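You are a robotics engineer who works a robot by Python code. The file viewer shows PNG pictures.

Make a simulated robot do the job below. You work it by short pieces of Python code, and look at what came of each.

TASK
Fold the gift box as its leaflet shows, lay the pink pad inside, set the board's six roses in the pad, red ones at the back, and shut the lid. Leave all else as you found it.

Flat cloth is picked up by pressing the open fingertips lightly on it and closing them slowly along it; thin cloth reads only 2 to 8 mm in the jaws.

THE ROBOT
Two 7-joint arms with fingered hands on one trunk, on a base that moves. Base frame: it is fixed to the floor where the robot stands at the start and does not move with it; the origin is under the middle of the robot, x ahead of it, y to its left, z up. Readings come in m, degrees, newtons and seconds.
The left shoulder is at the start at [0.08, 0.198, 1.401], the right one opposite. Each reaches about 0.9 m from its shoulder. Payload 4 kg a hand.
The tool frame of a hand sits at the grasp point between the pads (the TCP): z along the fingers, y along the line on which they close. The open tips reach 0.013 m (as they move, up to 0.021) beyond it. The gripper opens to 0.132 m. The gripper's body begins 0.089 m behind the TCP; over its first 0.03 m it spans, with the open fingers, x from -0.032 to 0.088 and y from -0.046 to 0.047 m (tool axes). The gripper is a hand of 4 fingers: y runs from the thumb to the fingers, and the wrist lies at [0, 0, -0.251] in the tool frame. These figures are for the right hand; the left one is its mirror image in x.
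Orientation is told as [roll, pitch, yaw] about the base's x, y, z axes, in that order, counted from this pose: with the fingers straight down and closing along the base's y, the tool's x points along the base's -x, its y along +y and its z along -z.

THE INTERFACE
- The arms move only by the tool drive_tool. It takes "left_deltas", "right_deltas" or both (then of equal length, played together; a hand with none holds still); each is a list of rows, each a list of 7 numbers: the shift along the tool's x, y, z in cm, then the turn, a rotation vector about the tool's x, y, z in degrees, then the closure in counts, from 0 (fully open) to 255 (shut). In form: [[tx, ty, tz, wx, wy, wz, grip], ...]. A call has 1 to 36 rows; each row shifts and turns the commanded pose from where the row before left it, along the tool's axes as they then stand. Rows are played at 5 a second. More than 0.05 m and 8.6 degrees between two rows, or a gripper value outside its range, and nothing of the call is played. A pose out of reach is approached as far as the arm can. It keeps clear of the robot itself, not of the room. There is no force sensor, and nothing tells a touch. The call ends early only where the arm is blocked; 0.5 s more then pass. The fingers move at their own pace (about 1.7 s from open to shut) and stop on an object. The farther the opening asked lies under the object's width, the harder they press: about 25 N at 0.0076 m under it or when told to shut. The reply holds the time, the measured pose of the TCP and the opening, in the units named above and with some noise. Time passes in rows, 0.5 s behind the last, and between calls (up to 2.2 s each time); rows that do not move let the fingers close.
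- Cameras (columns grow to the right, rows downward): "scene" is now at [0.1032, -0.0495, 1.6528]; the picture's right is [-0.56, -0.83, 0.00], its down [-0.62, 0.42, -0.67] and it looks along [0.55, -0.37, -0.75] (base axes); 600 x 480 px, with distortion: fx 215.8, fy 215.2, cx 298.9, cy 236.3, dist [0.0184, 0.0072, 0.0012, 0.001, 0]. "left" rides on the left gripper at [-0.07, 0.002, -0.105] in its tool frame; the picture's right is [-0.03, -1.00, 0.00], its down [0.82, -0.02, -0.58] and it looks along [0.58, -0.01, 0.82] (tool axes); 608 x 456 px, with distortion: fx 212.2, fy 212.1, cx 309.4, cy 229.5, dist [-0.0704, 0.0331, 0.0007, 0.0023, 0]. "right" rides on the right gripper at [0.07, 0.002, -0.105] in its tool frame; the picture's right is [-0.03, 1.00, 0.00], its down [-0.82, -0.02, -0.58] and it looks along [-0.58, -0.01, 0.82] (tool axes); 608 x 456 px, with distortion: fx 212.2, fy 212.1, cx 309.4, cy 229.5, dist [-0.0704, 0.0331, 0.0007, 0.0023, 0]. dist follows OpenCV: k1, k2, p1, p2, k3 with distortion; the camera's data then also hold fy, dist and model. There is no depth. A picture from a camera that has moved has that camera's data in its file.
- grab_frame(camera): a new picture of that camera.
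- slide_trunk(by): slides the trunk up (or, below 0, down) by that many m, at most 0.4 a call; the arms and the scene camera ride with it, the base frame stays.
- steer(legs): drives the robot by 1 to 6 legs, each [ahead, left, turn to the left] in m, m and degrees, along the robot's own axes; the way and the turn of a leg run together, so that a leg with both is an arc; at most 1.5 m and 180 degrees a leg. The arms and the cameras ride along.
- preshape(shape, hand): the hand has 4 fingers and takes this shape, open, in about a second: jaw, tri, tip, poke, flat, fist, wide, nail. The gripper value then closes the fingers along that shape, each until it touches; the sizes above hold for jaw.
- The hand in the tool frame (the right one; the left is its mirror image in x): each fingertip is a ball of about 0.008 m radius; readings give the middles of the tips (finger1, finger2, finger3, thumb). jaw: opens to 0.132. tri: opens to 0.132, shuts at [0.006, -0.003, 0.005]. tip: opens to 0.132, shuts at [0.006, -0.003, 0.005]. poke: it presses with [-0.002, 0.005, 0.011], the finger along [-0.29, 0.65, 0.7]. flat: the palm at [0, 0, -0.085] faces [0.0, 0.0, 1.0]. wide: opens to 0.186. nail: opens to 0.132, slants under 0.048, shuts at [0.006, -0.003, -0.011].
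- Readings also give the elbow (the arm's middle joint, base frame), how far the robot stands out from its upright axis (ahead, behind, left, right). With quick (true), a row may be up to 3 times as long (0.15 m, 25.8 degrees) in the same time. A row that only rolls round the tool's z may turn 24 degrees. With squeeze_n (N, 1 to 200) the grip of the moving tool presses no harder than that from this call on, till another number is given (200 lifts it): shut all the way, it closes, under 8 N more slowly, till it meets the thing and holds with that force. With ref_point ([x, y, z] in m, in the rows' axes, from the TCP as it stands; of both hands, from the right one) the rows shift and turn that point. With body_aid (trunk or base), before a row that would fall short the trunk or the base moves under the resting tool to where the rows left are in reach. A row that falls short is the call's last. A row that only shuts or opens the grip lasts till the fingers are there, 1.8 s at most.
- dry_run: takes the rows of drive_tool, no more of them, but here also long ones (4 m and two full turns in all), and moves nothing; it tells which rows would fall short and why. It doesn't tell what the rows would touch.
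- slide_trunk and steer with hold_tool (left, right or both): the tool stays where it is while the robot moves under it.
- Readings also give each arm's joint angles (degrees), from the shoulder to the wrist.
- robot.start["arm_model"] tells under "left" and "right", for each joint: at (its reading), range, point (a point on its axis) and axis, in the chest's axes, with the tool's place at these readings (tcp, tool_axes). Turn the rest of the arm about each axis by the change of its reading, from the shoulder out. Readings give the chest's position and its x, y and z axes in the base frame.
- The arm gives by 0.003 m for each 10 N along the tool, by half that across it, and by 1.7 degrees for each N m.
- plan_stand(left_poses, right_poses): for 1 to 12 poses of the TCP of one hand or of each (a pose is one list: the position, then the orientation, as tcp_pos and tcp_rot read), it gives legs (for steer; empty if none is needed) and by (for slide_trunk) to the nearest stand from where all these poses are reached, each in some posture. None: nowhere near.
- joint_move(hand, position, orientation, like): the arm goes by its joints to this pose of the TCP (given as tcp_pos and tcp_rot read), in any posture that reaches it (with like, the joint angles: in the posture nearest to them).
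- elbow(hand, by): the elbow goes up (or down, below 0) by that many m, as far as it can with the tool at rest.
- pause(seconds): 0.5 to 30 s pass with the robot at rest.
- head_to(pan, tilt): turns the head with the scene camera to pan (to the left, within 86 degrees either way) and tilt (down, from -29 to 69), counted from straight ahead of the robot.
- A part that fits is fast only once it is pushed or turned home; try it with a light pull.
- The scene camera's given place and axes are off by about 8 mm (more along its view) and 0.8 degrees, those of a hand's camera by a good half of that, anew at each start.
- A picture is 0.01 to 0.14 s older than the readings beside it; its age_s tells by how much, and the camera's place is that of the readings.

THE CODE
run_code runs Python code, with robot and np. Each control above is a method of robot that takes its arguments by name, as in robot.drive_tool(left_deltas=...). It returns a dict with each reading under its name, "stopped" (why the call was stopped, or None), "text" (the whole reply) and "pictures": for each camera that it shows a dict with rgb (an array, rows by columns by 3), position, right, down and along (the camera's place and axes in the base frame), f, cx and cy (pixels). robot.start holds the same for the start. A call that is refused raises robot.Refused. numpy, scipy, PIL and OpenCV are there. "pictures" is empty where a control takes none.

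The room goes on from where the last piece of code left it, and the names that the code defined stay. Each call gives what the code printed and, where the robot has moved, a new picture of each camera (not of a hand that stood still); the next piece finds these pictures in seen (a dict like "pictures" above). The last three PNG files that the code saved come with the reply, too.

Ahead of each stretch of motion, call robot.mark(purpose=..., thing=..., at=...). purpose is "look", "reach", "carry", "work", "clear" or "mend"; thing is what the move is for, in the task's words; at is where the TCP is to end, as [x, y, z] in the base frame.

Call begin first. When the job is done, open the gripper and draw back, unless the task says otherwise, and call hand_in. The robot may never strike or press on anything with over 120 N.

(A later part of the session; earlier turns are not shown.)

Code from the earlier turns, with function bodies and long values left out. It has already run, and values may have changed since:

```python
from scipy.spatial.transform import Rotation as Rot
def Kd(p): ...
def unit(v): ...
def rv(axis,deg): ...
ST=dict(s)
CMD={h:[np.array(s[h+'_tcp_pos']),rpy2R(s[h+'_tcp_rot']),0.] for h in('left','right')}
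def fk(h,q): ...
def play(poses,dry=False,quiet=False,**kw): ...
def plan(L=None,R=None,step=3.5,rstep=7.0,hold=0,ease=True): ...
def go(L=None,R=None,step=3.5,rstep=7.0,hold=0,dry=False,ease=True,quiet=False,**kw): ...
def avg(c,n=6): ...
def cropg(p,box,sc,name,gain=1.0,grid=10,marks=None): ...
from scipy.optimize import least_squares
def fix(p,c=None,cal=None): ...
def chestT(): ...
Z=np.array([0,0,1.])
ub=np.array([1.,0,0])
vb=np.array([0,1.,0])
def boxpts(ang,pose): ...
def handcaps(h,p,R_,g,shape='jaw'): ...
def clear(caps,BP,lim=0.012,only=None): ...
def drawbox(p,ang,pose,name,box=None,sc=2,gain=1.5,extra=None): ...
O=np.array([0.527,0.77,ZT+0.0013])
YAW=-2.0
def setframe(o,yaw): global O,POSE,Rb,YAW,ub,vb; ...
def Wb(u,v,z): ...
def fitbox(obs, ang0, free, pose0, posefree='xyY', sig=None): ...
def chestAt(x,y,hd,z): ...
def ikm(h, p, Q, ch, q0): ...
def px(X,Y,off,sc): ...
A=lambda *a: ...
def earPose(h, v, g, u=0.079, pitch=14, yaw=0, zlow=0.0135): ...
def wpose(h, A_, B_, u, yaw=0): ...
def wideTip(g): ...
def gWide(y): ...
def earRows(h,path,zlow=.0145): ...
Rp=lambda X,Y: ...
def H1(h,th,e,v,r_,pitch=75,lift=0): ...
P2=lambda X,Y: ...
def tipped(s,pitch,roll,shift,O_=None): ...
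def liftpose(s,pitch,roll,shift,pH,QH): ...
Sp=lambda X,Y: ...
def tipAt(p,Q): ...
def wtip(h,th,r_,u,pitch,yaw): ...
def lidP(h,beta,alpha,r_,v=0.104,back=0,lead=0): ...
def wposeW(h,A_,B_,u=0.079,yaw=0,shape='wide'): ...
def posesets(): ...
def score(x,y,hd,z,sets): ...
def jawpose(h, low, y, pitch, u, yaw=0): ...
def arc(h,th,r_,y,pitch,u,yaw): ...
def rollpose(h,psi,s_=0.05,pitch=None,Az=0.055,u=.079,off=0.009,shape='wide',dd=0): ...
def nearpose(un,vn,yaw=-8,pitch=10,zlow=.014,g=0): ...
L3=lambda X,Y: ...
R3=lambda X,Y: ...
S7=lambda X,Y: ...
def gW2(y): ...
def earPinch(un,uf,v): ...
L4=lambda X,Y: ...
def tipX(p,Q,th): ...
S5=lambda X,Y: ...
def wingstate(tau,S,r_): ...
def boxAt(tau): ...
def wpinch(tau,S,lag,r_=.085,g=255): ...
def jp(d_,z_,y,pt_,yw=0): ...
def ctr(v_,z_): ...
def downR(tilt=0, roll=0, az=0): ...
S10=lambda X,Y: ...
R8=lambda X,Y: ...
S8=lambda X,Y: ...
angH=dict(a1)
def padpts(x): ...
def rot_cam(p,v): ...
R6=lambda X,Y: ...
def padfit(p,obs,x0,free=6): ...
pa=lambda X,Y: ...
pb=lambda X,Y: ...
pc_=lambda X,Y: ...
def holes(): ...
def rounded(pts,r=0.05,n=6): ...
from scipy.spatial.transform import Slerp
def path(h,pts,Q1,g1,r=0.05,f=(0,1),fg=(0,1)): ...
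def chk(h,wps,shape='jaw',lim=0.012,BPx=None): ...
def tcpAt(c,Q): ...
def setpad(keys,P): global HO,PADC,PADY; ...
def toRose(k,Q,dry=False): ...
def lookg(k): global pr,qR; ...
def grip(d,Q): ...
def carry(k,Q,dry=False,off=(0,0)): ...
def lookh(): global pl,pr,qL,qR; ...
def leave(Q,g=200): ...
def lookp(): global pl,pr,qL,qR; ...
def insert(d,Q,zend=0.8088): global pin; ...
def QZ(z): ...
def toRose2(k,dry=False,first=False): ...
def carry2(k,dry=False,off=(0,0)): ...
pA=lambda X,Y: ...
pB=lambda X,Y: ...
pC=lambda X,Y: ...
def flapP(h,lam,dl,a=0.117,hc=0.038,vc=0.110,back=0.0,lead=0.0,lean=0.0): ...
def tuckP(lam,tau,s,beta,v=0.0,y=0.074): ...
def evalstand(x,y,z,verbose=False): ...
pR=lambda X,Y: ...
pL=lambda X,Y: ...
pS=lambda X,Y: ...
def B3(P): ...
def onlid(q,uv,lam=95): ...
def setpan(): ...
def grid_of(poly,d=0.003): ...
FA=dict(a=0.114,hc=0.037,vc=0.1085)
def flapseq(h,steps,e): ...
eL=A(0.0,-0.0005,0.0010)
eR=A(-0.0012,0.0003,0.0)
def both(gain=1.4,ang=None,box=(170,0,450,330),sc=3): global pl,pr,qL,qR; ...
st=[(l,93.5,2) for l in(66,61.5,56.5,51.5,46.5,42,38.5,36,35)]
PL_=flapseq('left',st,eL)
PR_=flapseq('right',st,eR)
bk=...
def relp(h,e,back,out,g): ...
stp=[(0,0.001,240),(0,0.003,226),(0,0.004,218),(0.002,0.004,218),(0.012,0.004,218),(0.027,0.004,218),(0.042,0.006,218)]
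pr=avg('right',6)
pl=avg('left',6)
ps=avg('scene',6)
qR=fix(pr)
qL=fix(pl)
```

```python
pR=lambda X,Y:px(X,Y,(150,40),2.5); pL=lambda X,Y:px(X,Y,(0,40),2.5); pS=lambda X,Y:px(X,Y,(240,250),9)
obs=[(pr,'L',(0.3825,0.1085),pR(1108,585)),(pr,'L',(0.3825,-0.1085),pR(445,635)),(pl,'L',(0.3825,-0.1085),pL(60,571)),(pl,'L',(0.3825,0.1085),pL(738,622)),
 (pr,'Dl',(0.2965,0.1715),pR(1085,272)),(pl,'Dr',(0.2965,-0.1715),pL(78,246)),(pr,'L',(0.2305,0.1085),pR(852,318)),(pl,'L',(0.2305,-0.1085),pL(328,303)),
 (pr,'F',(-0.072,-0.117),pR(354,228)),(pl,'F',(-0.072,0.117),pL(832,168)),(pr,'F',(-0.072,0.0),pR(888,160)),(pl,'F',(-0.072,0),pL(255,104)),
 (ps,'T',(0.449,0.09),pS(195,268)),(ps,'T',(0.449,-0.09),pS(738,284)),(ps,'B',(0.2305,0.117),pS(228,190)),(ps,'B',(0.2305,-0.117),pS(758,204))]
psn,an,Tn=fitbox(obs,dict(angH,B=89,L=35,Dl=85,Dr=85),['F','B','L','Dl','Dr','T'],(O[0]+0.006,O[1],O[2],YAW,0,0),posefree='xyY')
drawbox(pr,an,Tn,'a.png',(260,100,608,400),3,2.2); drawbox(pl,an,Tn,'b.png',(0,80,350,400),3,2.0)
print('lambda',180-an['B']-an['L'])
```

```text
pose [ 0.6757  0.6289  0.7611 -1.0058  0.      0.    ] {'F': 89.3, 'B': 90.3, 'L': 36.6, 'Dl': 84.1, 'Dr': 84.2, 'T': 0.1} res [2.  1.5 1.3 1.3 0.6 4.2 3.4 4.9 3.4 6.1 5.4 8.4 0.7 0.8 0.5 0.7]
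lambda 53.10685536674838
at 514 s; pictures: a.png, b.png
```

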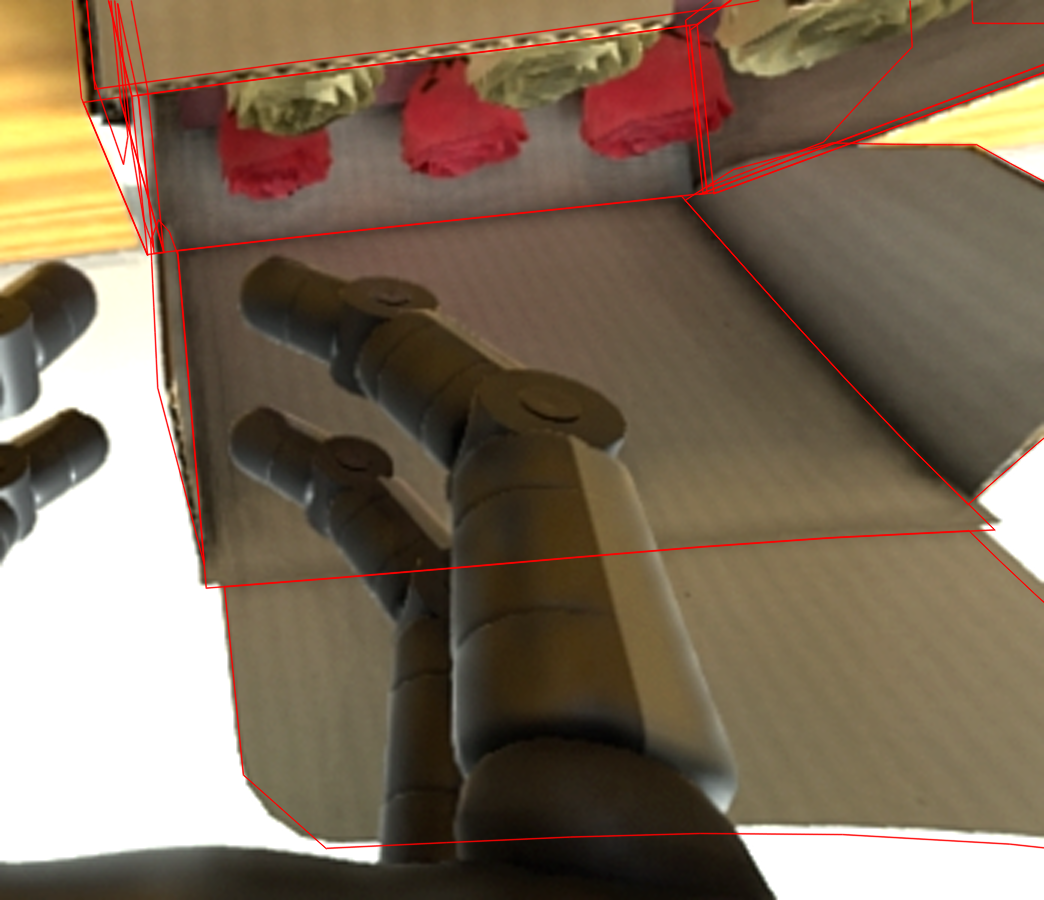

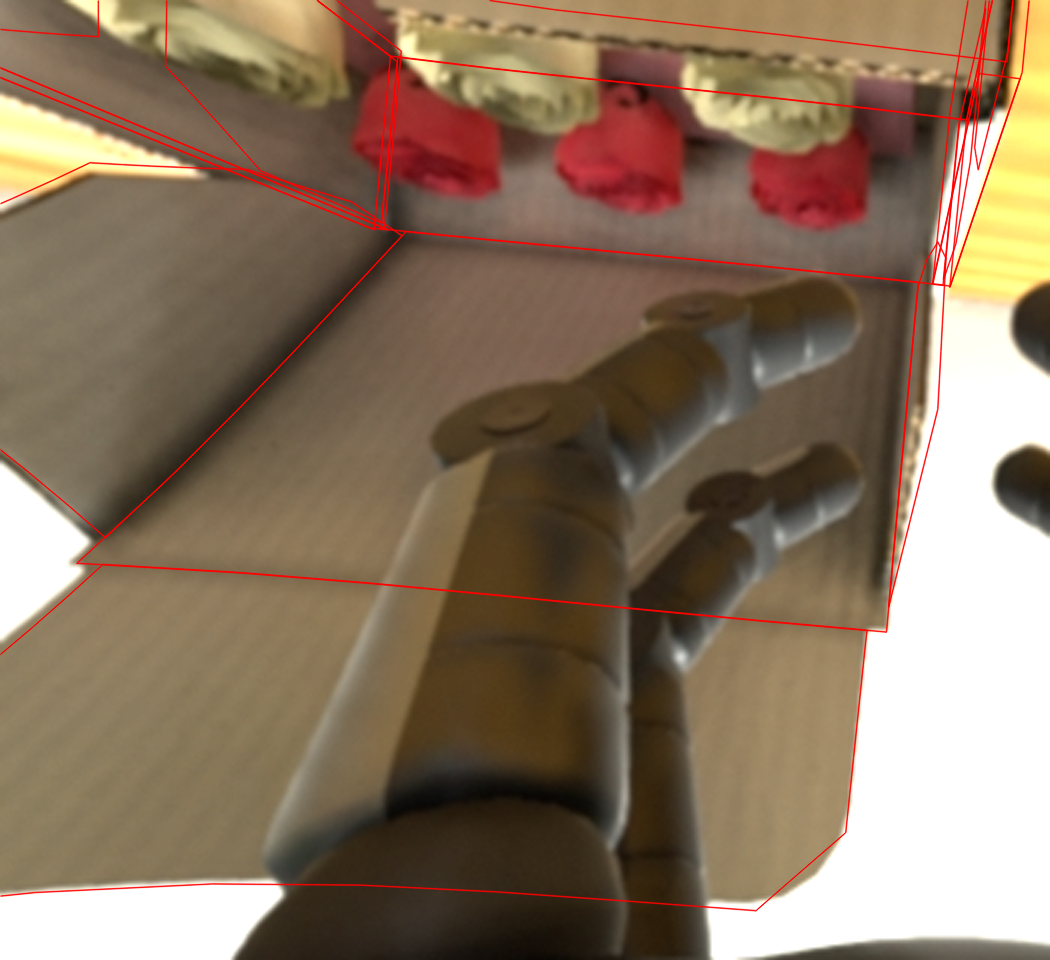

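```python
setframe((0.6768,0.6295,0.7611),-1.6); angH.update(F=88,B=90,L=37,Dl=85,Dr=85,T=0)
UH,ZH=0.158,0.0725; LL,LT=0.152,0.0662
def strad(lam,c=0.0,D=0.12,zb=0.05,vt=-0.076,pitch=20,gap=0.0005,out=0.0):
    # right hand from the right side; lower fingers: one behind the back wall, one over the lid
    l=np.radians(lam); ub_=UH+0.00135+0.008+gap
    def pose(psi):
        ps_=np.radians(psi); z=unit(vb*np.cos(np.radians(pitch))-Z*np.sin(np.radians(pitch)))
        y=-np.cos(ps_)*ub+np.sin(ps_)*Z; y=unit(y+vb*(-(y@z)/(vb@z))); x=np.cross(y,z)
        if x[2]<0: x=-x; y=-y
        Q=np.column_stack([x,y,z]); sg=1 if y@ub>0 else -1
        p=Wb(ub_,vt,zb)-Q@A(-0.018,sg*D/2,0.005); return p,Q,p+Q@A(-0.018,-sg*D/2,0.005)
    from scipy.optimize import brentq
    nrm=np.sin(l)*ub+np.cos(l)*Z
    psi=brentq(lambda s:(pose(s)[2]-Wb(UH,0,ZH))@nrm-0.00935-c,0,85); p,Q,f=pose(psi)
    return p-out*Q[:,2],Q,psi,f
def work(lam,tau,beta,s,v=-0.062,y=0.014,off=0.0):
    # left hand: its rear fingertips on the tuck's outer face at s from the crease
    l=np.radians(lam); C=Wb(UH,v,ZH)+LL*(-np.cos(l)*ub+np.sin(l)*Z); t=np.radians(lam-tau); d=-np.cos(t)*ub+np.sin(t)*Z; m=np.sin(t)*ub+np.cos(t)*Z
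    ball=C+s*d+(0.00935+off)*m; b=np.radians(beta); z=np.cos(b)*ub-np.sin(b)*Z; x=-vb; Q=np.column_stack([x,np.cross(z,x),z]); sg=1 if Q[:,1]@(np.sin(b)*ub+np.cos(b)*Z)>0 else -1
    return ball-Q@A(0,sg*y,0.005),Q
WS=[(53,0,85,.054),(40,15,82,.052),(35,35,66,.050),(33,65,46,.048),(30,98,50,.043),(17,100,55,.040)]
for zc in(1.36,1.28):
    ch=chestAt(0.2676,0.5977,0,zc); q=np.array(ST['left_joint angles'])
    for a_ in WS:
        p,Q=work(*a_); q,e=ikm('left',p,Q,ch,q); print(zc,'L',a_,p.round(3),round(e,1),q.round(0),'elbow',(ch[0]+fk('left',q)[2][3]).round(2),'wrist',(p-0.251*Q[:,2]).round(2))
    q=np.array([10.,20,40,50,-60,-90,60])
    for lam,c in((53,0.01),(33,0.005),(17,0),(0,0)):
        p,Q,psi,f=strad(lam,c); q,e=ikm('right',p,Q,ch,q); print(zc,'R',lam,round(psi),p.round(3),B3(f),round(e,1),q.round(0),'elbow',(ch[0]+fk('right',q)[2][3]).round(2),'wrist',(p-0.251*Q[:,2]).round(2))
print(strad(53,0.01)[1].round(2),CMD['right'][1].round(2))
```

```text
1.36 L (53, 0, 85, 0.054) [0.702 0.567 1.008] 0.0 [ -35.  -16.   78.   55.   57. -148.  -88.] elbow [0.44 0.73 1.15] wrist [0.68 0.57 1.26]
1.36 L (40, 15, 82, 0.052) [0.659 0.568 0.965] 0.0 [ -40.  -26.   71.   71.   49. -140.  -90.] elbow [0.4  0.75 1.12] wrist [0.62 0.57 1.21]
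1.36 L (35, 35, 66, 0.05) [0.644 0.568 0.929] 0.0 [ -49.  -37.   61.   86.   20. -114.  -98.] elbow [0.35 0.8  1.09] wrist [0.54 0.57 1.16]
1.36 L (33, 65, 46, 0.048) [0.646 0.568 0.893] 0.0 [-61. -41.  50.  88. -12. -89. -92.] elbow [0.32 0.84 1.07] wrist [0.47 0.57 1.07]
1.36 L (30, 98, 50, 0.043) [0.663 0.568 0.868] 0.0 [-56. -37.  49.  83.  -8. -86. -97.] elbow [0.33 0.83 1.07] wrist [0.5  0.57 1.06]
1.36 L (17, 100, 55, 0.04) [0.659 0.568 0.836] 0.0 [ -53.  -35.   47.   79.   -4.  -84. -100.] elbow [0.33 0.82 1.07] wrist [0.52 0.57 1.04]
1.36 R 53 66 [0.836 0.566 0.871] [[ 0.121  -0.0382  0.1538]] 0.0 [   9.   32.    8.   27.  103. -107.   77.] elbow [0.57 0.37 1.11] wrist [0.83 0.33 0.96]
1.36 R 33 47 [0.817 0.564 0.866] [[ 0.0886 -0.0452  0.1347]] 0.0 [   9.   24.   11.   34.  104. -109.   62.] elbow [0.54 0.37 1.09] wrist [0.81 0.33 0.95]
1.36 R 17 31 [0.802 0.561 0.857] [[ 0.0664 -0.0541  0.1103]] 0.0 [  10.   22.   10.   38.  104. -110.   47.] elbow [0.52 0.37 1.08] wrist [0.8  0.33 0.94]
1.36 R 0 15 [0.79  0.557 0.845] [[ 0.0527 -0.0644  0.0818]] 0.0 [  11.   22.    5.   42.  104. -111.   30.] elbow [0.52 0.37 1.07] wrist [0.78 0.32 0.93]
1.28 L (53, 0, 85, 0.054) [0.702 0.567 1.008] 0.1 [ -35.  -14.   95.   42.   71. -164.  -74.] elbow [0.45 0.73 1.13] wrist [0.68 0.57 1.26]
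1.28 L (40, 15, 82, 0.052) [0.659 0.568 0.965] 0.1 [ -40.  -29.   90.   61.   61. -155.  -78.] elbow [0.41 0.75 1.08] wrist [0.62 0.57 1.21]
1.28 L (35, 35, 66, 0.05) [0.644 0.568 0.929] 0.0 [ -49.  -36.   70.   89.   31. -133.  -91.] elbow [0.36 0.78 1.03] wrist [0.54 0.57 1.16]
1.28 L (33, 65, 46, 0.048) [0.646 0.568 0.893] 0.0 [ -61.  -41.   53.   99.   -4. -104.  -94.] elbow [0.33 0.83 1.  ] wrist [0.47 0.57 1.07]
1.28 L (30, 98, 50, 0.043) [0.663 0.568 0.868] 0.0 [ -56.  -38.   53.   94.   -0. -101.  -98.] elbow [0.33 0.82 0.99] wrist [0.5  0.57 1.06]
1.28 L (17, 100, 55, 0.04) [0.659 0.568 0.836] 0.0 [ -53.  -36.   51.   91.    4. -100. -100.] elbow [0.33 0.82 0.99] wrist [0.52 0.57 1.04]
1.28 R 53 66 [0.836 0.566 0.871] [[ 0.121  -0.0382  0.1538]] 0.0 [   9.   13.   40.   27.  107. -114.   93.] elbow [0.54 0.37 1.05] wrist [0.83 0.33 0.96]
1.28 R 33 47 [0.817 0.564 0.866] [[ 0.0886 -0.0452  0.1347]] 0.0 [   9.    8.   41.   33.  108. -116.   77.] elbow [0.52 0.38 1.03] wrist [0.81 0.33 0.95]
1.28 R 17 31 [0.802 0.561 0.857] [[ 0.0664 -0.0541  0.1103]] 0.0 [  10.    5.   40.   38.  108. -117.   62.] elbow [0.5  0.38 1.02] wrist [0.8  0.33 0.94]
1.28 R 0 15 [0.79  0.557 0.845] [[ 0.0527 -0.0644  0.0818]] 0.0 [  11.    4.   37.   41.  109. -118.   45.] elbow [0.49 0.38 1.01] wrist [0.78 0.32 0.93]
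[[ 0.92  0.38  0.03]
 [ 0.11 -0.33  0.94]
 [ 0.37 -0.87 -0.34]] [[-0.57  0.09  0.82]
 [ 0.12  0.99 -0.03]
 [-0.82  0.08 -0.57]]
at 514 s; pictures: none, as the robot has not moved
```

```python
gS=gW2(0.060); gK=232
pS0,QS0,_,_=strad(53,0.012,out=0.075); pS1,QS1,_,_=strad(53,0.012,gap=0.003)
wR=path('right',[(0.672,0.445,0.905),(0.76,0.43,0.91),pS0],QS0,gS,r=0.04,f=(0.12,0.95),fg=(0.4,0.95))
pW0,QW0=work(53,0,85,.054,off=0.016)
wL=path('left',[(0.655,0.73,0.925),(0.645,0.65,1.0),(0.675,0.575,1.04),pW0],QW0,gK,r=0.04,f=(0.05,0.9))
print('right'); chk('right',wR,'jaw',0.015); print('left'); chk('left',wL,'jaw',0.015)
BP=boxpts(angH,POSE)
for lam,c in((53,0.012),(33,0.005),(17,0),(0,0)):
    p,Q,psi,f=strad(lam,c); print(lam,clear(handcaps('right',p,Q,54,'jaw'),boxpts(dict(angH,L=90-lam,T=0 if lam>40 else 90),POSE),0.012))
P_=plan(L=wL,R=wR,rstep=8.2); print(len(P_['left']))
r=play(P_,dry=True)
for p,Q,g in P_['right'][::3]: print(p.round(2),'cam',(p+Q@A(.076,0,-.112)).round(2),'wrist',(p-0.251*Q[:,2]).round(2))
```

```text
right
0 [0.678 0.498 0.898] m 25.0 e 0.0 {'Dr': (12.5, '-f3')}
5 [0.686 0.45  0.905] m 0.0 e 0.7 {}
6 [0.693 0.445 0.906] m 0.0 e 11.1 {}
7 [0.7   0.441 0.906] m 0.0 e 21.4 {}
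8 [0.708 0.439 0.907] m 0.0 e 31.2 {}
9 [0.716 0.437 0.908] m 0.0 e 39.6 {}
10 [0.724 0.436 0.908] m 0.0 e 47.7 {}
11 [0.733 0.436 0.908] m 0.0 e 55.9 {}
12 [0.741 0.436 0.908] m 0.0 e 64.4 {}
13 [0.749 0.436 0.908] m 0.0 e 73.0 {}
14 [0.757 0.438 0.908] m 0.0 e 81.9 {}
15 [0.765 0.441 0.908] m 0.0 e 91.2 {}
16 [0.772 0.444 0.907] m 0.0 e 101.2 {}
17 [0.779 0.448 0.906] m 0.0 e 116.0 {}
18 [0.786 0.453 0.905] m 0.0 e 117.2 {}
19 [0.793 0.459 0.904] m 0.0 e 119.8 {}
20 [0.801 0.465 0.903] m 0.0 e 123.8 {}
21 [0.809 0.472 0.902] m 0.0 e 128.7 {}
22 [0.816 0.479 0.9  ] m 0.0 e 134.4 {}
23 [0.824 0.485 0.899] m 0.0 e 140.8 {}
24 [0.832 0.492 0.898] m 0.0 e 147.9 {}
25 [0.835 0.495 0.897] m 0.0 e 151.2 {}
26 rows
left
13 [0.671 0.592 1.029] m 14.0 e 0.0 {'T': (14.8, '+t3')}
14 [0.681 0.581 1.03 ] m 11.0 e 0.0 {'T': (10.3, '-t3')}
15 [0.702 0.57  1.024] m 12.0 e 0.0 {'T': (7.6, '+f3')}
16 [0.715 0.566 1.017] m 15.0 e 0.0 {'T': (-6.4, '-f3')}
17 rows
53 {'B': (-2.3, '-f1'), 'L': (2.6, '-f2'), 'EBr': (-2.3, '-f1'), 'Dr': (5.3, '-f2'), 'Sr': (-3.4, '-f1'), 'Rr': (-1.4, '-f1'), 'Ir': (2.7, '-f2')}
33 {'B': (-2.9, '-f1'), 'L': (2.5, '-f2'), 'EBr': (-2.9, '-f1'), 'Dr': (5.3, '-f2'), 'Sr': (-4.2, '-f1'), 'Rr': (-2.5, '-f1'), 'Ir': (2.3, '-f2')}
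17 {'B': (-3.3, '-f1'), 'L': (0.1, '-t3'), 'EBr': (-3.2, '-f1'), 'Dr': (5.1, '-f2'), 'Sr': (-4.8, '-f1'), 'Rr': (-2.9, '-f1'), 'Ir': (2.1, '-f2')}
0 {'B': (-3.3, '-f1'), 'L': (0.1, '-t3'), 'EBr': (-3.3, '-f1'), 'Dr': (4.4, '-f2'), 'Sr': (-5.0, '-f1'), 'Rr': (-2.9, '-f1'), 'Ir': (1.9, '-f2')}
23
right hand would fall short: row 7, 8, 9, 10, 11, 12, 13, 14, 15, 16, 17, 18, 19, 20, 21, 22, 23 (row 7: the arm would meet the robot's body; short by 0.009 m and 8.0 degrees; another posture of the arm reaches the last pose; with body_aid the robot looks for a place from which the rows are in reach)
left fingertips at the last pose, as now bent (base frame): [[0.693, 0.585, 1.011], [0.691, 0.549, 1.011], [0.734, 0.548, 1.014], [0.736, 0.584, 1.014]]
right fingertips at the last pose, as now bent (base frame): [[0.859, 0.496, 0.883], [0.826, 0.493, 0.87], [0.81, 0.507, 0.908], [0.844, 0.51, 0.921]]
[0.68 0.5  0.9 ] cam [0.54 0.51 0.9 ] wrist [0.47 0.5  1.04]
[0.68 0.46 0.9 ] cam [0.55 0.43 0.88] wrist [0.45 0.43 1.  ]
[0.7  0.44 0.91] cam [0.59 0.37 0.86] wrist [0.46 0.37 0.95]
[0.73 0.44 0.91] cam [0.65 0.33 0.86] wrist [0.51 0.31 0.92]
[0.75 0.44 0.91] cam [0.72 0.31 0.87] wrist [0.58 0.26 0.91]
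[0.78 0.45 0.91] cam [0.79 0.31 0.89] wrist [0.66 0.23 0.92]
[0.8  0.47 0.9 ] cam [0.85 0.34 0.92] wrist [0.74 0.23 0.94]
[0.83 0.49 0.9 ] cam [0.9  0.39 0.96] wrist [0.82 0.25 0.98]
at 514 s; pictures: scene
```

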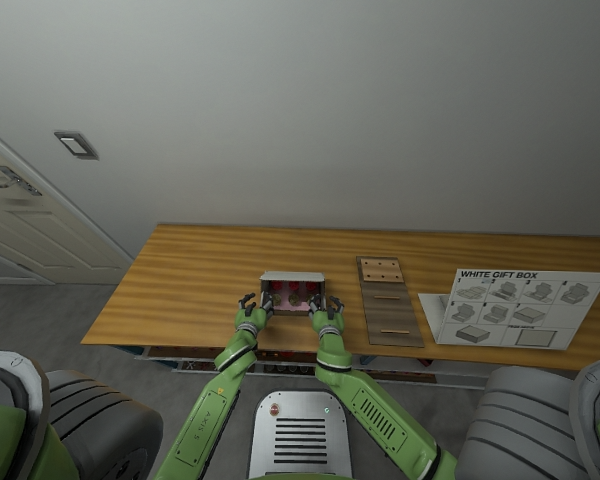

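```python
def strad(lam,c=0.0,a=0.103,D=0.12,vt=-0.090,pitch=22,gap=0.0,out=0.0):
    l=np.radians(lam); ub_=UH+0.00135+0.008+gap; nrm=np.sin(l)*ub+np.cos(l)*Z; e=-np.cos(l)*ub+np.sin(l)*Z; H_=Wb(UH,0,ZH)
    def pose(psi,zb):
        ps_=np.radians(psi); z=unit(vb*np.cos(np.radians(pitch))-Z*np.sin(np.radians(pitch)))
        y=-np.cos(ps_)*ub+np.sin(ps_)*Z; y=unit(y+vb*(-(y@z)/(vb@z))); x=np.cross(y,z)
        if x[2]>0: x=-x; y=-y
        Q=np.column_stack([x,y,z]); sg=1 if y@ub>0 else -1
        p=Wb(ub_,vt,zb)-Q@A(0.018,sg*D/2,0.005); return p,Q,p+Q@A(0.018,-sg*D/2,0.005)
    o=least_squares(lambda x:[((pose(x[0],x[1]/1000)[2]-H_)@nrm-0.00935-c)*1000,((pose(x[0],x[1]/1000)[2]-H_)@e-a)*1000],[lam+12,52.],bounds=([0,30],[85,64]))
    p,Q,f=pose(o.x[0],o.x[1]/1000); return p-out*Q[:,2],Q,o.x,f
ch=chestT(); q=np.array([9.,32,8,27,103,-107,-103])
for lam,c in((53,0.010),(53,0),(43,0),(33,0),(17,0),(0,0)):
    p,Q,x_,f=strad(lam,c,a=0.099); q,e=ikm('right',p,Q,ch,q); print(lam,x_.round(1),p.round(3),B3(f),round(e,1),q.round(0),clear(handcaps('right',p,Q,54,'jaw'),boxpts(dict(angH,L=90-lam,T=0 if lam>40 else 90),POSE),0.008))
pS0,QS0,_,_=strad(53,0.012,a=0.099,gap=0.004,out=0.06); pS1,QS1,_,_=strad(53,0.012,a=0.099,gap=0.004)
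Qm=rv(ub,25)@downR(12,YAW+35,YAW)
p0,Q0,g0=CMD['right']
wa=path('right',[(0.678,0.455,0.90),(0.74,0.44,0.905)],Qm,170,r=0.04,f=(0.1,1),fg=(0.5,1))
CM=list(CMD['right']); CMD['right']=list(wa[-1]); wb=path('right',[(0.81,0.45,0.905),pS0],QS0,gS,r=0.04); CMD['right']=CM
wR=wa+wb
pW0,QW0=work(33,0,88,.054); pW0=pW0+A(-0.012,0,0.055)
wL=path('left',[(0.655,0.73,0.925),(0.64,0.65,0.99),pW0],QW0,gK,r=0.05,f=(0.05,0.95))
print('right'); chk('right',wR,'jaw',0.015); print('left'); chk('left',wL,'jaw',0.015); print(pW0)
P_=plan(L=wL,R=wR,rstep=8.2); print(len(P_['left']))
r=play(P_,dry=True)
for p,Q,g in P_['right'][::2]: print(p.round(2),'cam',(p+Q@A(.076,0,-.112)).round(2),'wrist',(p-0.251*Q[:,2]).round(2))
```

```text
53 [61.8 63.6] [0.831 0.554 0.884] [[ 0.1139 -0.0498  0.1632]] 0.0 [   9.   25.   14.   35.  103. -111.  -98.] {'B': (-0.9, '+t2'), 'L': (0.2, '+t2'), 'EBr': (-0.2, '+t2'), 'Dr': (2.5, '+t2'), 'Sr': (-0.9, '+t2'), 'Rr': (1.0, '+t2'), 'Ir': (3.2, '+t2')}
53 [57.3 61.6] [0.827 0.553 0.881] [[ 0.1059 -0.0514  0.1572]] 0.0 [  10.   24.   11.   39.  103. -111. -102.] {'B': (-1.1, '+t2'), 'L': (0.1, '+f3'), 'EBr': (-0.7, '+t2'), 'Dr': (3.3, '+t2'), 'Sr': (-1.3, '+t2'), 'Rr': (0.7, '+t2'), 'Ir': (3.3, '+t2')}
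43 [49.  60.3] [0.818 0.553 0.877] [[ 0.092  -0.055   0.1469]] 0.0 [  10.   24.    7.   45.  104. -113. -108.] {'B': (-1.1, '+t2'), 'L': (0.1, '+f3'), 'EBr': (-0.9, '+t2'), 'Dr': (4.2, '+t2'), 'Sr': (-1.4, '+t2'), 'Rr': (0.6, '+t2'), 'Ir': (3.4, '+t2')}
33 [41.2 57.9] [0.811 0.551 0.871] [[ 0.0801 -0.0592  0.1343]] 0.0 [  10.   25.    0.   51.  104. -113. -115.] {'B': (-1.1, '+t2'), 'L': (0.2, '+f3'), 'EBr': (-1.1, '+t2'), 'Dr': (5.4, '+t2'), 'Sr': (-1.4, '+t2'), 'Rr': (0.6, '+t2'), 'Ir': (3.6, '+t2')}
17 [30.5 50.7] [0.801 0.549 0.858] [[ 0.0661 -0.0659  0.1104]] 0.0 [  11.   25.   -1.   50.  103. -113. -129.] {'B': (-1.0, '+t2'), 'L': (0.1, '+f3'), 'EBr': (-1.0, '+t2'), 'Sr': (-1.5, '+t2'), 'Rr': (2.8, '+t2'), 'Ir': (3.7, '+t2')}
0 [23.8 34. ] [0.795 0.547 0.836] [[ 0.059  -0.0707  0.0818]] 0.0 [  11.   26.   -1.   44.  102. -110. -142.] {'B': (-1.0, '+t2'), 'L': (0.1, '+f3'), 'EBr': (-1.0, '+t2'), 'Sr': (-1.5, '+t2'), 'Ir': (3.7, '+t2')}
right
0 [0.68  0.503 0.896] m 25.0 e 0.0 {'Dr': (10.1, '-f3')}
1 [0.68  0.486 0.898] m 25.0 e 0.0 {'Dr': (13.4, '-f3')}
16 rows
left
17 rows
[0.6392 0.5682 1.0131]
14
every row is in reach
left fingertips at the last pose, as now bent (base frame): [[0.618, 0.587, 1.007], [0.616, 0.551, 1.007], [0.659, 0.55, 1.009], [0.661, 0.586, 1.009]]
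right fingertips at the last pose, as now bent (base frame): [[0.806, 0.508, 0.916], [0.839, 0.514, 0.931], [0.858, 0.5, 0.895], [0.826, 0.494, 0.88]]
[0.68 0.5  0.9 ] cam [0.54 0.5  0.9 ] wrist [0.48 0.5  1.05]
[0.68 0.47 0.9 ] cam [0.55 0.44 0.93] wrist [0.52 0.42 1.08]
[0.71 0.45 0.9 ] cam [0.59 0.4  0.95] wrist [0.58 0.37 1.11]
[0.73 0.44 0.9 ] cam [0.64 0.37 0.97] wrist [0.67 0.34 1.12]
[0.77 0.44 0.9 ] cam [0.69 0.35 0.96] wrist [0.73 0.3  1.11]
[0.81 0.46 0.91] cam [0.73 0.35 0.94] wrist [0.78 0.27 1.07]
[0.83 0.49 0.91] cam [0.76 0.38 0.92] wrist [0.82 0.26 1.01]
at 514 s; pictures: scene
```

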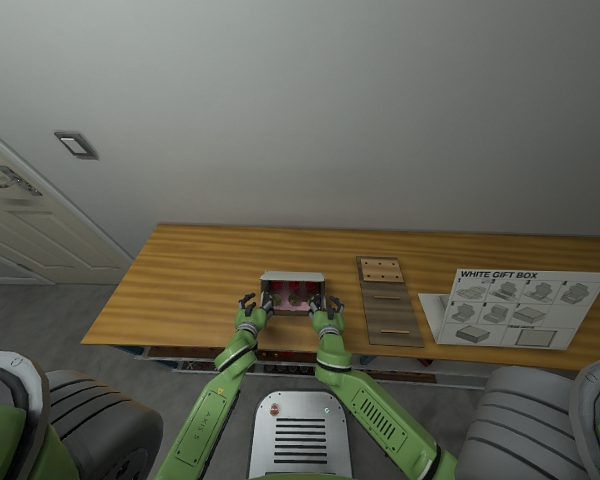

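```python
def strad(lam,c=0.0,a=0.099,D=0.12,vt=-0.088,pitch=22,yaw=7,gap=0.0,out=0.0):
    l=np.radians(lam); ub_=UH+0.00135+0.008+gap; nrm=np.sin(l)*ub+np.cos(l)*Z; e=-np.cos(l)*ub+np.sin(l)*Z; H_=Wb(UH,0,ZH)
    def pose(psi,zb):
        ps_=np.radians(psi); z=rv(Z,yaw)@unit(vb*np.cos(np.radians(pitch))-Z*np.sin(np.radians(pitch)))
        y=-np.cos(ps_)*ub+np.sin(ps_)*Z; y=unit(y+vb*(-(y@z)/(vb@z))); x=np.cross(y,z)
        if x[2]>0: x=-x; y=-y
        Q=np.column_stack([x,y,z]); sg=1 if y@ub>0 else -1
        p=Wb(ub_,vt,zb)-Q@A(0.018,sg*D/2,0.005); return p,Q,p+Q@A(0.018,-sg*D/2,0.005)
    o=least_squares(lambda x:[((pose(x[0],x[1]/1000)[2]-H_)@nrm-0.00935-c)*1000,((pose(x[0],x[1]/1000)[2]-H_)@e-a)*1000],[lam+12,52.],bounds=([0,30],[85,62]))
    p,Q,f=pose(o.x[0],o.x[1]/1000); return p-out*Q[:,2],Q,o.x,f
q=np.array([9.,32,8,27,103,-107,-103])
for lam,c in((53,0.010),(53,0),(33,0),(17,0),(0,0)):
    p,Q,x_,f=strad(lam,c); q,e=ikm('right',p,Q,ch,q); print(lam,x_.round(1),p.round(3),B3(f),round(e,1),q.round(0),clear(handcaps('right',p,Q,54,'jaw'),boxpts(dict(angH,L=90-lam,T=0 if lam>40 else 90),POSE),0.005))
pS0,QS0,_,_=strad(53,0.012,gap=0.006,out=0.05)
CM=list(CMD['right']); CMD['right']=list(wa[-1]); wb=path('right',[(0.815,0.455,0.905),pS0],QS0,gS,r=0.04); CMD['right']=CM
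wR=wa+wb; chk('right',wR,'jaw',0.008)
robot.mark(purpose='reach',thing='lid',at=[float(x) for x in strad(53)[0]])
r=go(L=wL,R=wR,rstep=8.0)
pr=avg('right',6); pl=avg('left',6); ps=avg('scene',6); qR=fix(pr); qL=fix(pl); qS=fix(ps)
drawbox(pr,angH,POSE,'a.png',None,2,1.8); drawbox(pl,angH,POSE,'b.png',None,2,1.2); drawbox(ps,angH,POSE,'c.png',(240,240,360,330),9,1.4)
```

```text
53 [62.2 61.6] [0.832 0.555 0.882] [[ 0.1139 -0.0532  0.1632]] 0.0 [   9.   41.   -1.   27.  102. -115. -103.] {'B': (0.2, '+t3'), 'L': (2.7, '+t2'), 'EBr': (2.8, '+t2'), 'Sr': (2.7, '+t2'), 'Rr': (4.4, '+t2')}
53 [57.9 59.3] [0.827 0.554 0.879] [[ 0.1059 -0.0557  0.1572]] 0.0 [   9.   40.   -1.   29.  103. -115. -106.] {'B': (0.1, '+t3'), 'L': (0.1, '+f3'), 'EBr': (2.5, '+t2'), 'Sr': (2.6, '+t2'), 'Rr': (4.5, '+t2')}
33 [42.3 54.8] [0.811 0.55  0.869] [[ 0.0801 -0.0664  0.1343]] 0.0 [  10.   35.   -1.   36.  104. -117. -120.] {'B': (0.1, '+t3'), 'L': (0.1, '+f3'), 'EBr': (2.5, '+t2'), 'Sr': (2.5, '+t2'), 'Rr': (4.9, '+t2')}
17 [31.9 47.4] [0.801 0.547 0.856] [[ 0.0661 -0.0748  0.1104]] 0.0 [  10.   34.   -1.   34.  103. -117. -133.] {'B': (0.4, '+t3'), 'L': (0.1, '+f3'), 'EBr': (2.6, '+t2'), 'Sr': (2.5, '+t2')}
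0 [25.2 30.8] [0.796 0.544 0.834] [[ 0.059  -0.0805  0.0819]] 0.1 [  11.   41.   -6.   23.   99. -111. -151.] {'B': (0.2, '+t3'), 'L': (0.1, '+f3'), 'EBr': (2.6, '+t2'), 'Sr': (2.4, '+t2')}
16 rows
STOPPED stopped in row 7 (right hand): the arm was blocked (arm near the robot's body); the commanded pose is now the measured one time: 515.8
left_tcp_pos: [0.6491, 0.7005, 0.9484]
left_tcp_rot: [-9.9, 39.4, 146.3]
left_opening: 0.0221
left_shape: wide
left_fingertips: [[-0.0168, 0.0201, 0.0054], [0.0182, 0.0199, 0.0049], [0.0181, -0.0188, 0.0053], [-0.0178, -0.0192, 0.0047]]
left_joint angles: [-16.6, -63.8, 50.5, 115.3, 21.5, -72.5, -83.6]
left_elbow: [0.204, 0.8403, 1.1122]
right_tcp_pos: [0.7019, 0.4526, 0.9006]
right_tcp_rot: [9.7, -35.1, 13.8]
right_opening: 0.0507
right_shape: wide
right_fingertips: [[0.0185, 0.0329, 0.0058], [-0.0174, 0.0329, 0.0064], [-0.0175, -0.0328, 0.006], [0.0188, -0.0338, 0.0045]]
right_jo
left [0.6491 0.7005 0.9484] [ -9.9  39.4 146.3] open 0.0221 err mm [0. 0. 0.] deg 0.0 q [-16.6, -63.8, 50.5, 115.3, 21.5, -72.5, -83.6]
right [0.7019 0.4526 0.9006] [  9.7 -35.1  13.8] open 0.0507 err mm [0. 0. 0.] deg 0.0 q [5.9, -57.9, 66.7, 87.4, 44.8, -79.2, -93.6]
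t 515.8 base [0.2676, 0.5977, 0.3] chest [0.269, 0.5985, 1.3565]
at 516 s; pictures: scene, right, left, a.png, b.png, c.png
```

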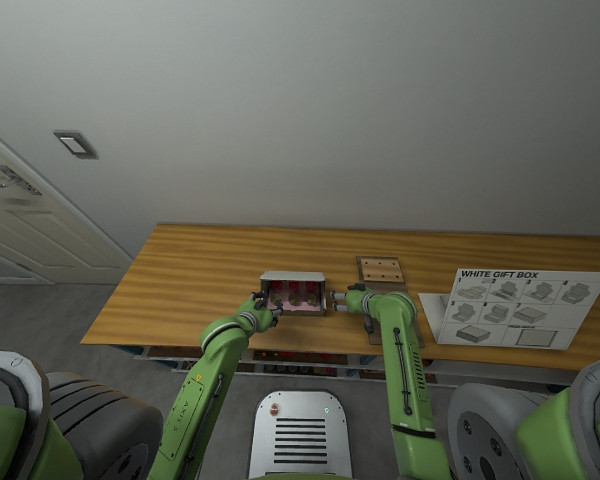

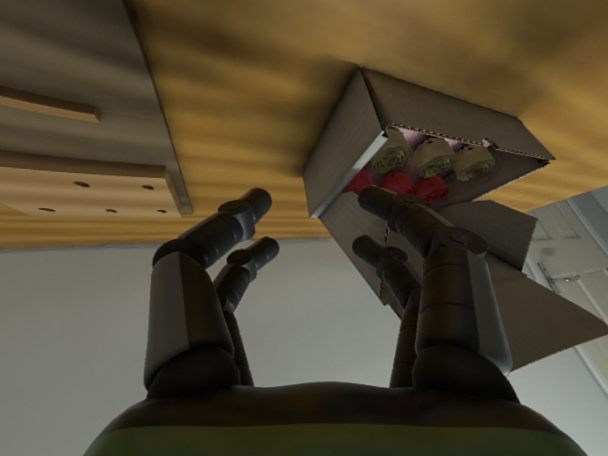

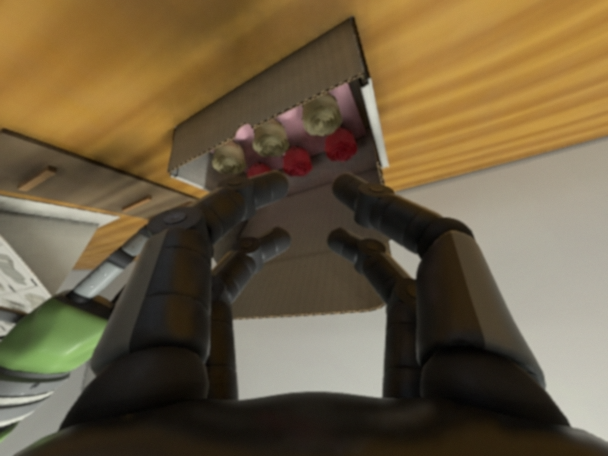

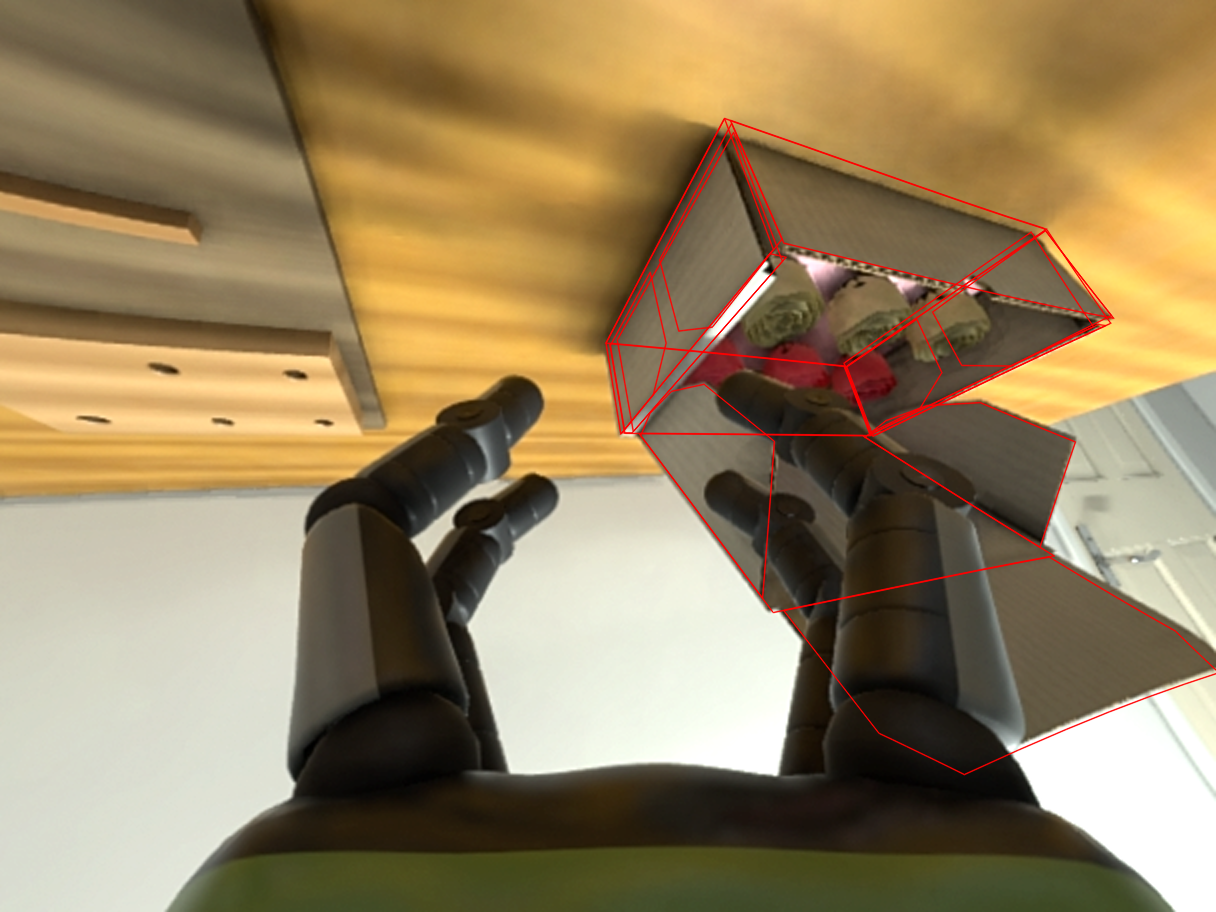

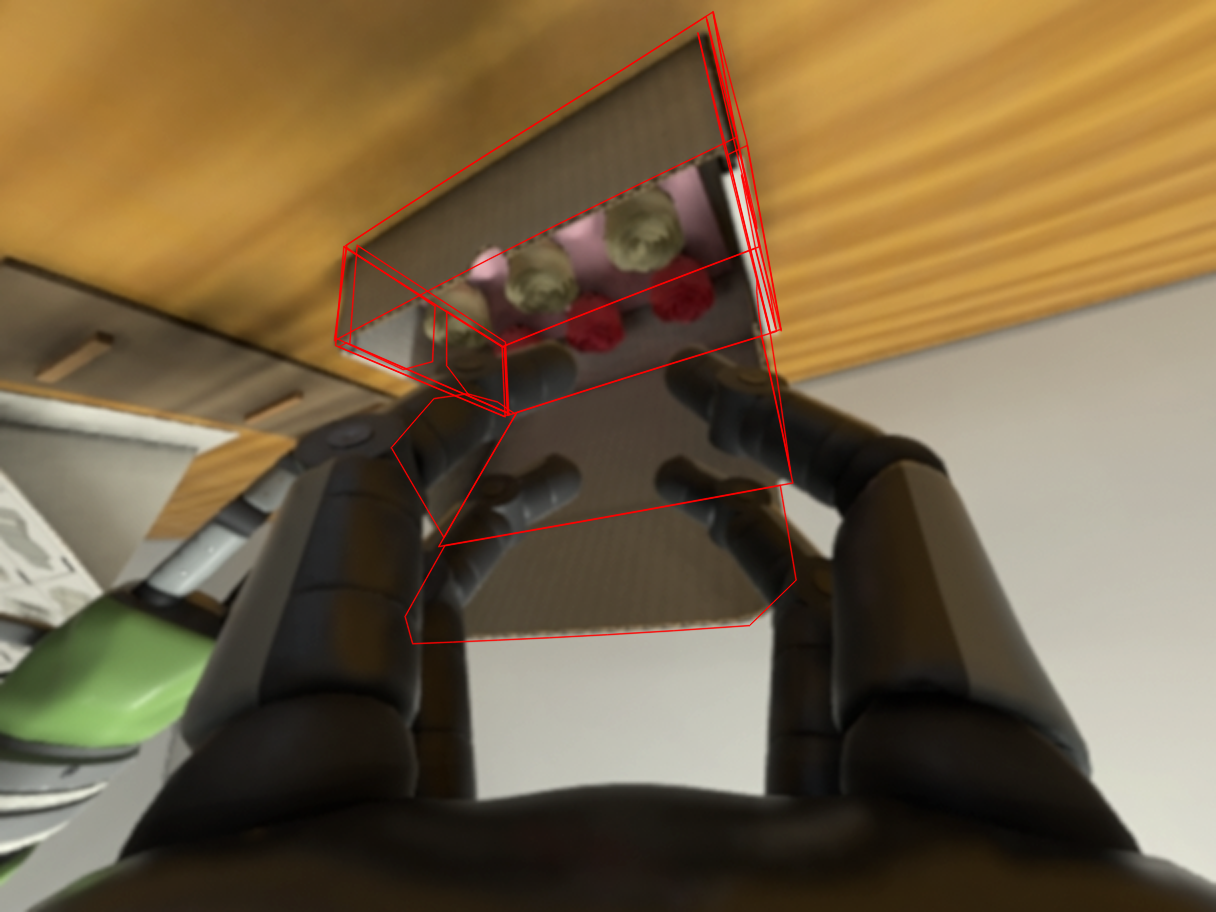

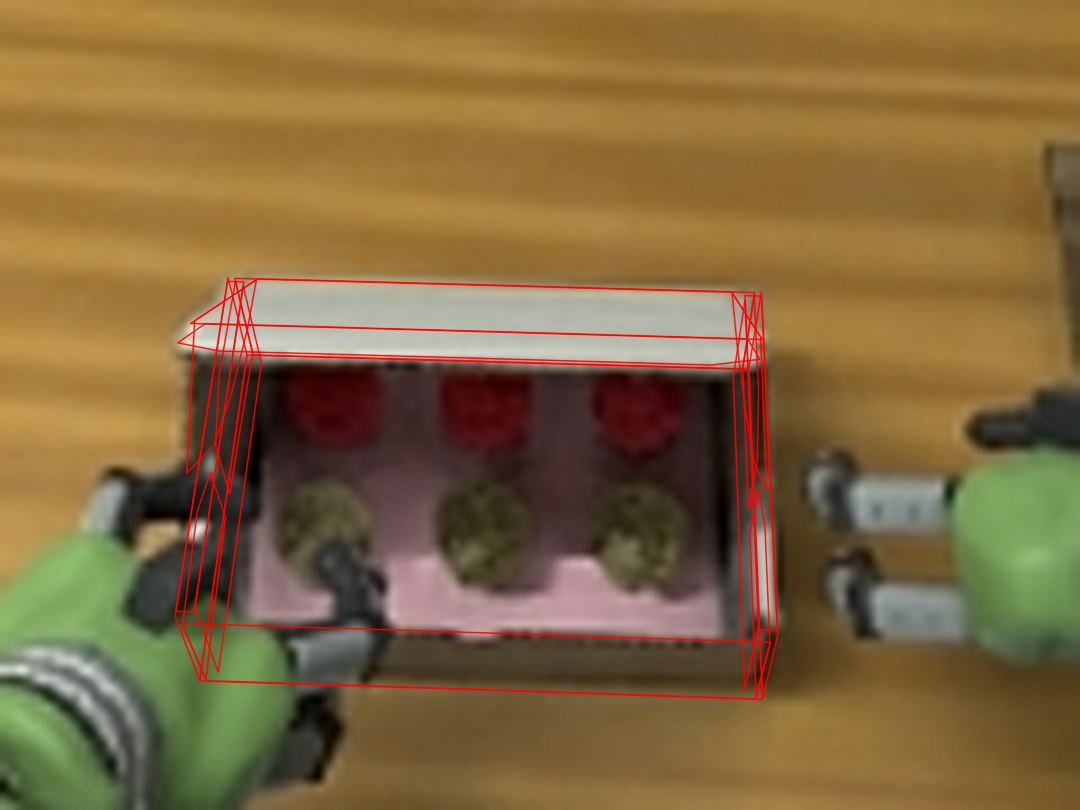

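```python
print(r['text'][-900:])
CMD['right'][2]=182; CMD['left'][2]=224
p0,Q0,g0=CMD['right']
Qm=Slerp([0,1],Rot.from_matrix([Q0,Qm]))(0.55).as_matrix()
wa=path('right',[(0.785,0.44,0.905)],Qm,150,f=(0,1))
wa=[(p0+A(0.025,-0.004,0.001),Q0,175)]+wa
CM=list(CMD['right']); CMD['right']=list(wa[-1]); wb=path('right',[(0.828,0.455,0.905),pS0],QS0,gS,r=0.04); CMD['right']=CM
wR=wa+wb; chk('right',wR,'jaw',0.008)
wL=path('left',[(0.643,0.65,0.99),pW0],QW0,gK,r=0.05,f=(0,0.95)); chk('left',wL,'jaw',0.012)
P_=plan(L=wL,R=wR,rstep=7.0); print(len(P_['left']))
r=play(P_,dry=True)
q=np.array(ST['right_joint angles'])
for p,Q,g in P_['right']:
    q,e=ikm('right',p,Q,chestT(),q); print(p.round(2),q.round(0),'elbow',(chestT()[0]+fk('right',q)[2][3]).round(2),'wrist',(p-0.251*Q[:,2]).round(2))
```

```text
[0.204, 0.8403, 1.1122]
right_tcp_pos: [0.7019, 0.4526, 0.9006]
right_tcp_rot: [9.7, -35.1, 13.8]
right_opening: 0.0507
right_shape: wide
right_fingertips: [[0.0185, 0.0329, 0.0058], [-0.0174, 0.0329, 0.0064], [-0.0175, -0.0328, 0.006], [0.0188, -0.0338, 0.0045]]
right_joint angles: [5.9, -57.9, 66.7, 87.4, 44.8, -79.2, -93.6]
right_elbow: [0.2696, 0.4107, 1.1072]
left joints allow a turn about the tool's z of: [90.0, -250.0]
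right joints allow a turn about the tool's z of: [270.0, -80.0]
trunk travel left (down, up): [-0.767, 0.073]
robot x, y, heading: [0.2676, 0.5977, 0.3]
stands out: [0.475, 0.275, 0.308, 0.275]
chest position: [0.269, 0.5985, 1.3565]
chest axes: [[1.0, -0.0004, 0.0001], [0.0004, 1.0, -0.0001], [-0.0001, 0.0001, 1.0]]
head pan, tilt: [0.0, 50.0]
stopped in row 7 (right hand): the arm was blocked (arm near the robot's body); the commanded pose is now the measured one
11 rows
12 rows
12
every row is in reach
left fingertips at the last pose, as now bent (base frame): [[0.62, 0.587, 1.008], [0.619, 0.551, 1.008], [0.658, 0.55, 1.009], [0.659, 0.586, 1.009]]
right fingertips at the last pose, as now bent (base frame): [[0.809, 0.518, 0.921], [0.841, 0.527, 0.936], [0.872, 0.507, 0.881], [0.841, 0.497, 0.865]]
[0.72 0.45 0.9 ] [  6. -41.  46.  99.  48. -89. -87.] elbow [0.29 0.41 1.07] wrist [0.59 0.37 1.1 ]
[0.75 0.45 0.9 ] [  8. -32.  46.  92.  53. -97. -87.] elbow [0.34 0.4  1.06] wrist [0.64 0.36 1.11]
[0.78 0.44 0.9 ] [   9.  -22.   46.   82.   58. -106.  -86.] elbow [0.39 0.4  1.06] wrist [0.69 0.35 1.12]
[0.79 0.44 0.9 ] [  11.  -17.   49.   73.   65. -109.  -87.] elbow [0.42 0.39 1.07] wrist [0.71 0.33 1.12]
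[0.8  0.45 0.9 ] [  13.  -12.   49.   64.   72. -112.  -88.] elbow [0.44 0.38 1.08] wrist [0.74 0.31 1.11]
[0.81 0.45 0.9 ] [  14.   -6.   47.   58.   78. -114.  -88.] elbow [0.46 0.37 1.09] wrist [0.76 0.3  1.1 ]
[0.82 0.46 0.9 ] [  15.    1.   42.   52.   84. -117.  -89.] elbow [0.49 0.37 1.09] wrist [0.78 0.29 1.08]
[0.83 0.47 0.9 ] [  15.    7.   37.   46.   90. -119.  -90.] elbow [0.51 0.36 1.1 ] wrist [0.8  0.28 1.07]
[0.83 0.48 0.9 ] [  15.   15.   32.   40.   95. -120.  -91.] elbow [0.53 0.35 1.1 ] wrist [0.82 0.28 1.05]
[0.84 0.49 0.9 ] [  15.   23.   24.   33.   99. -121.  -94.] elbow [0.55 0.35 1.12] wrist [0.84 0.27 1.03]
[0.84 0.5  0.9 ] [  14.   35.   11.   27.  103. -122.  -98.] elbow [0.58 0.34 1.13] wrist [0.86 0.28 1.01]
[0.84 0.51 0.9 ] [  14.   45.   -2.   26.  104. -122. -101.] elbow [0.6  0.34 1.14] wrist [0.86 0.28 1.  ]
at 516 s; pictures: scene
```

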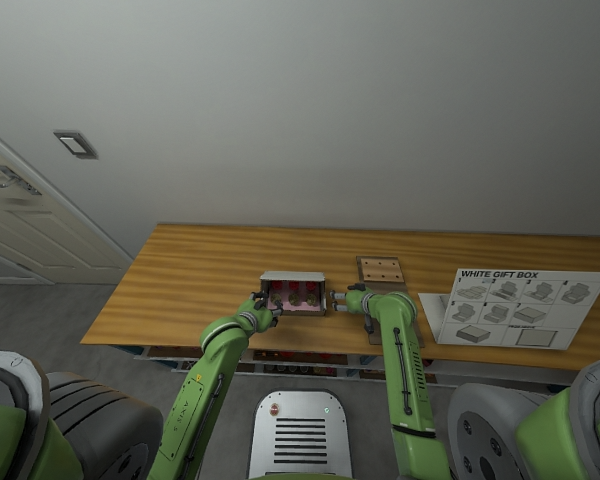

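```python
wa=[(p0+A(0.025,-0.012,0.001),Q0,175),(A(0.785,0.432,0.905),Qm,150)]
CM=list(CMD['right']); CMD['right']=list(wa[-1]); wb=path('right',[(0.828,0.45,0.905),pS0],QS0,gS,r=0.04); CMD['right']=CM
wR=wa+wb
robot.mark(purpose='reach',thing='lid',at=[float(x) for x in strad(53)[0]])
r=go(L=wL,R=wR,rstep=6.5); print(ST['left_elbow'],ST['right_elbow'])
def three(ang=None,gr=1.8):
    global pr,pl,ps,qR,qL,qS
    pr=avg('right',6); pl=avg('left',6); ps=avg('scene',6); qR=fix(pr); qL=fix(pl); qS=fix(ps); ang=ang or angH
    drawbox(pr,ang,POSE,'a.png',None,2,gr); drawbox(pl,ang,POSE,'b.png',None,2,1.2); drawbox(ps,ang,POSE,'c.png',(240,240,360,330),9,1.4)
three()
```

```text
STOPPED stopped in row 3 (right hand): the arm was blocked; the commanded pose is now the measured one time: 517.1
left_tcp_pos: [0.6471, 0.6939, 0.9568]
left_tcp_rot: [-10.5, 36.9, 142.2]
left_opening: 0.0219
left_shape: wide
left_fingertips: [[-0.0179, 0.0193, 0.0051], [0.0181, 0.0189, 0.0046], [0.0181, -0.0188, 0.0053], [-0.0178, -0.0192, 0.0047]]
left_joint angles: [-17.0, -63.4, 53.4, 115.3, 24.9, -79.5, -84.8]
left_elbow: [0.2118, 0.8393, 1.1077]
right_tcp_pos: [0.7238, 0.4427, 0.9021]
right_tcp_rot: [9.8, -34.9, 14.2]
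right_opening: 0.0727
right_shape: wide
right_fingertips: [[0.0186, 0.0445, 0.0063], [-0.0182, 0.0436, 0.0064], [-0.0181, -0.0442, 0.0055], [0.0182, -0.0437, 0.0053]]
right
left [0.6471 0.6939 0.9568] [-10.5  36.9 142.2] open 0.0219 err mm [0. 0. 0.] deg 0.0 q [-17.0, -63.4, 53.4, 115.3, 24.9, -79.5, -84.8]
right [0.7238 0.4427 0.9021] [  9.8 -34.9  14.2] open 0.0727 err mm [0. 0. 0.] deg 0.0 q [7.6, -52.6, 67.2, 83.6, 47.0, -83.2, -93.5]
t 517.1 base [0.2676, 0.5977, 0.3] chest [0.2691, 0.5962, 1.3538]
[0.2118, 0.8393, 1.1077] [0.2906, 0.4087, 1.0988]
at 517 s; pictures: scene, right, left, a.png, b.png, c.png
```

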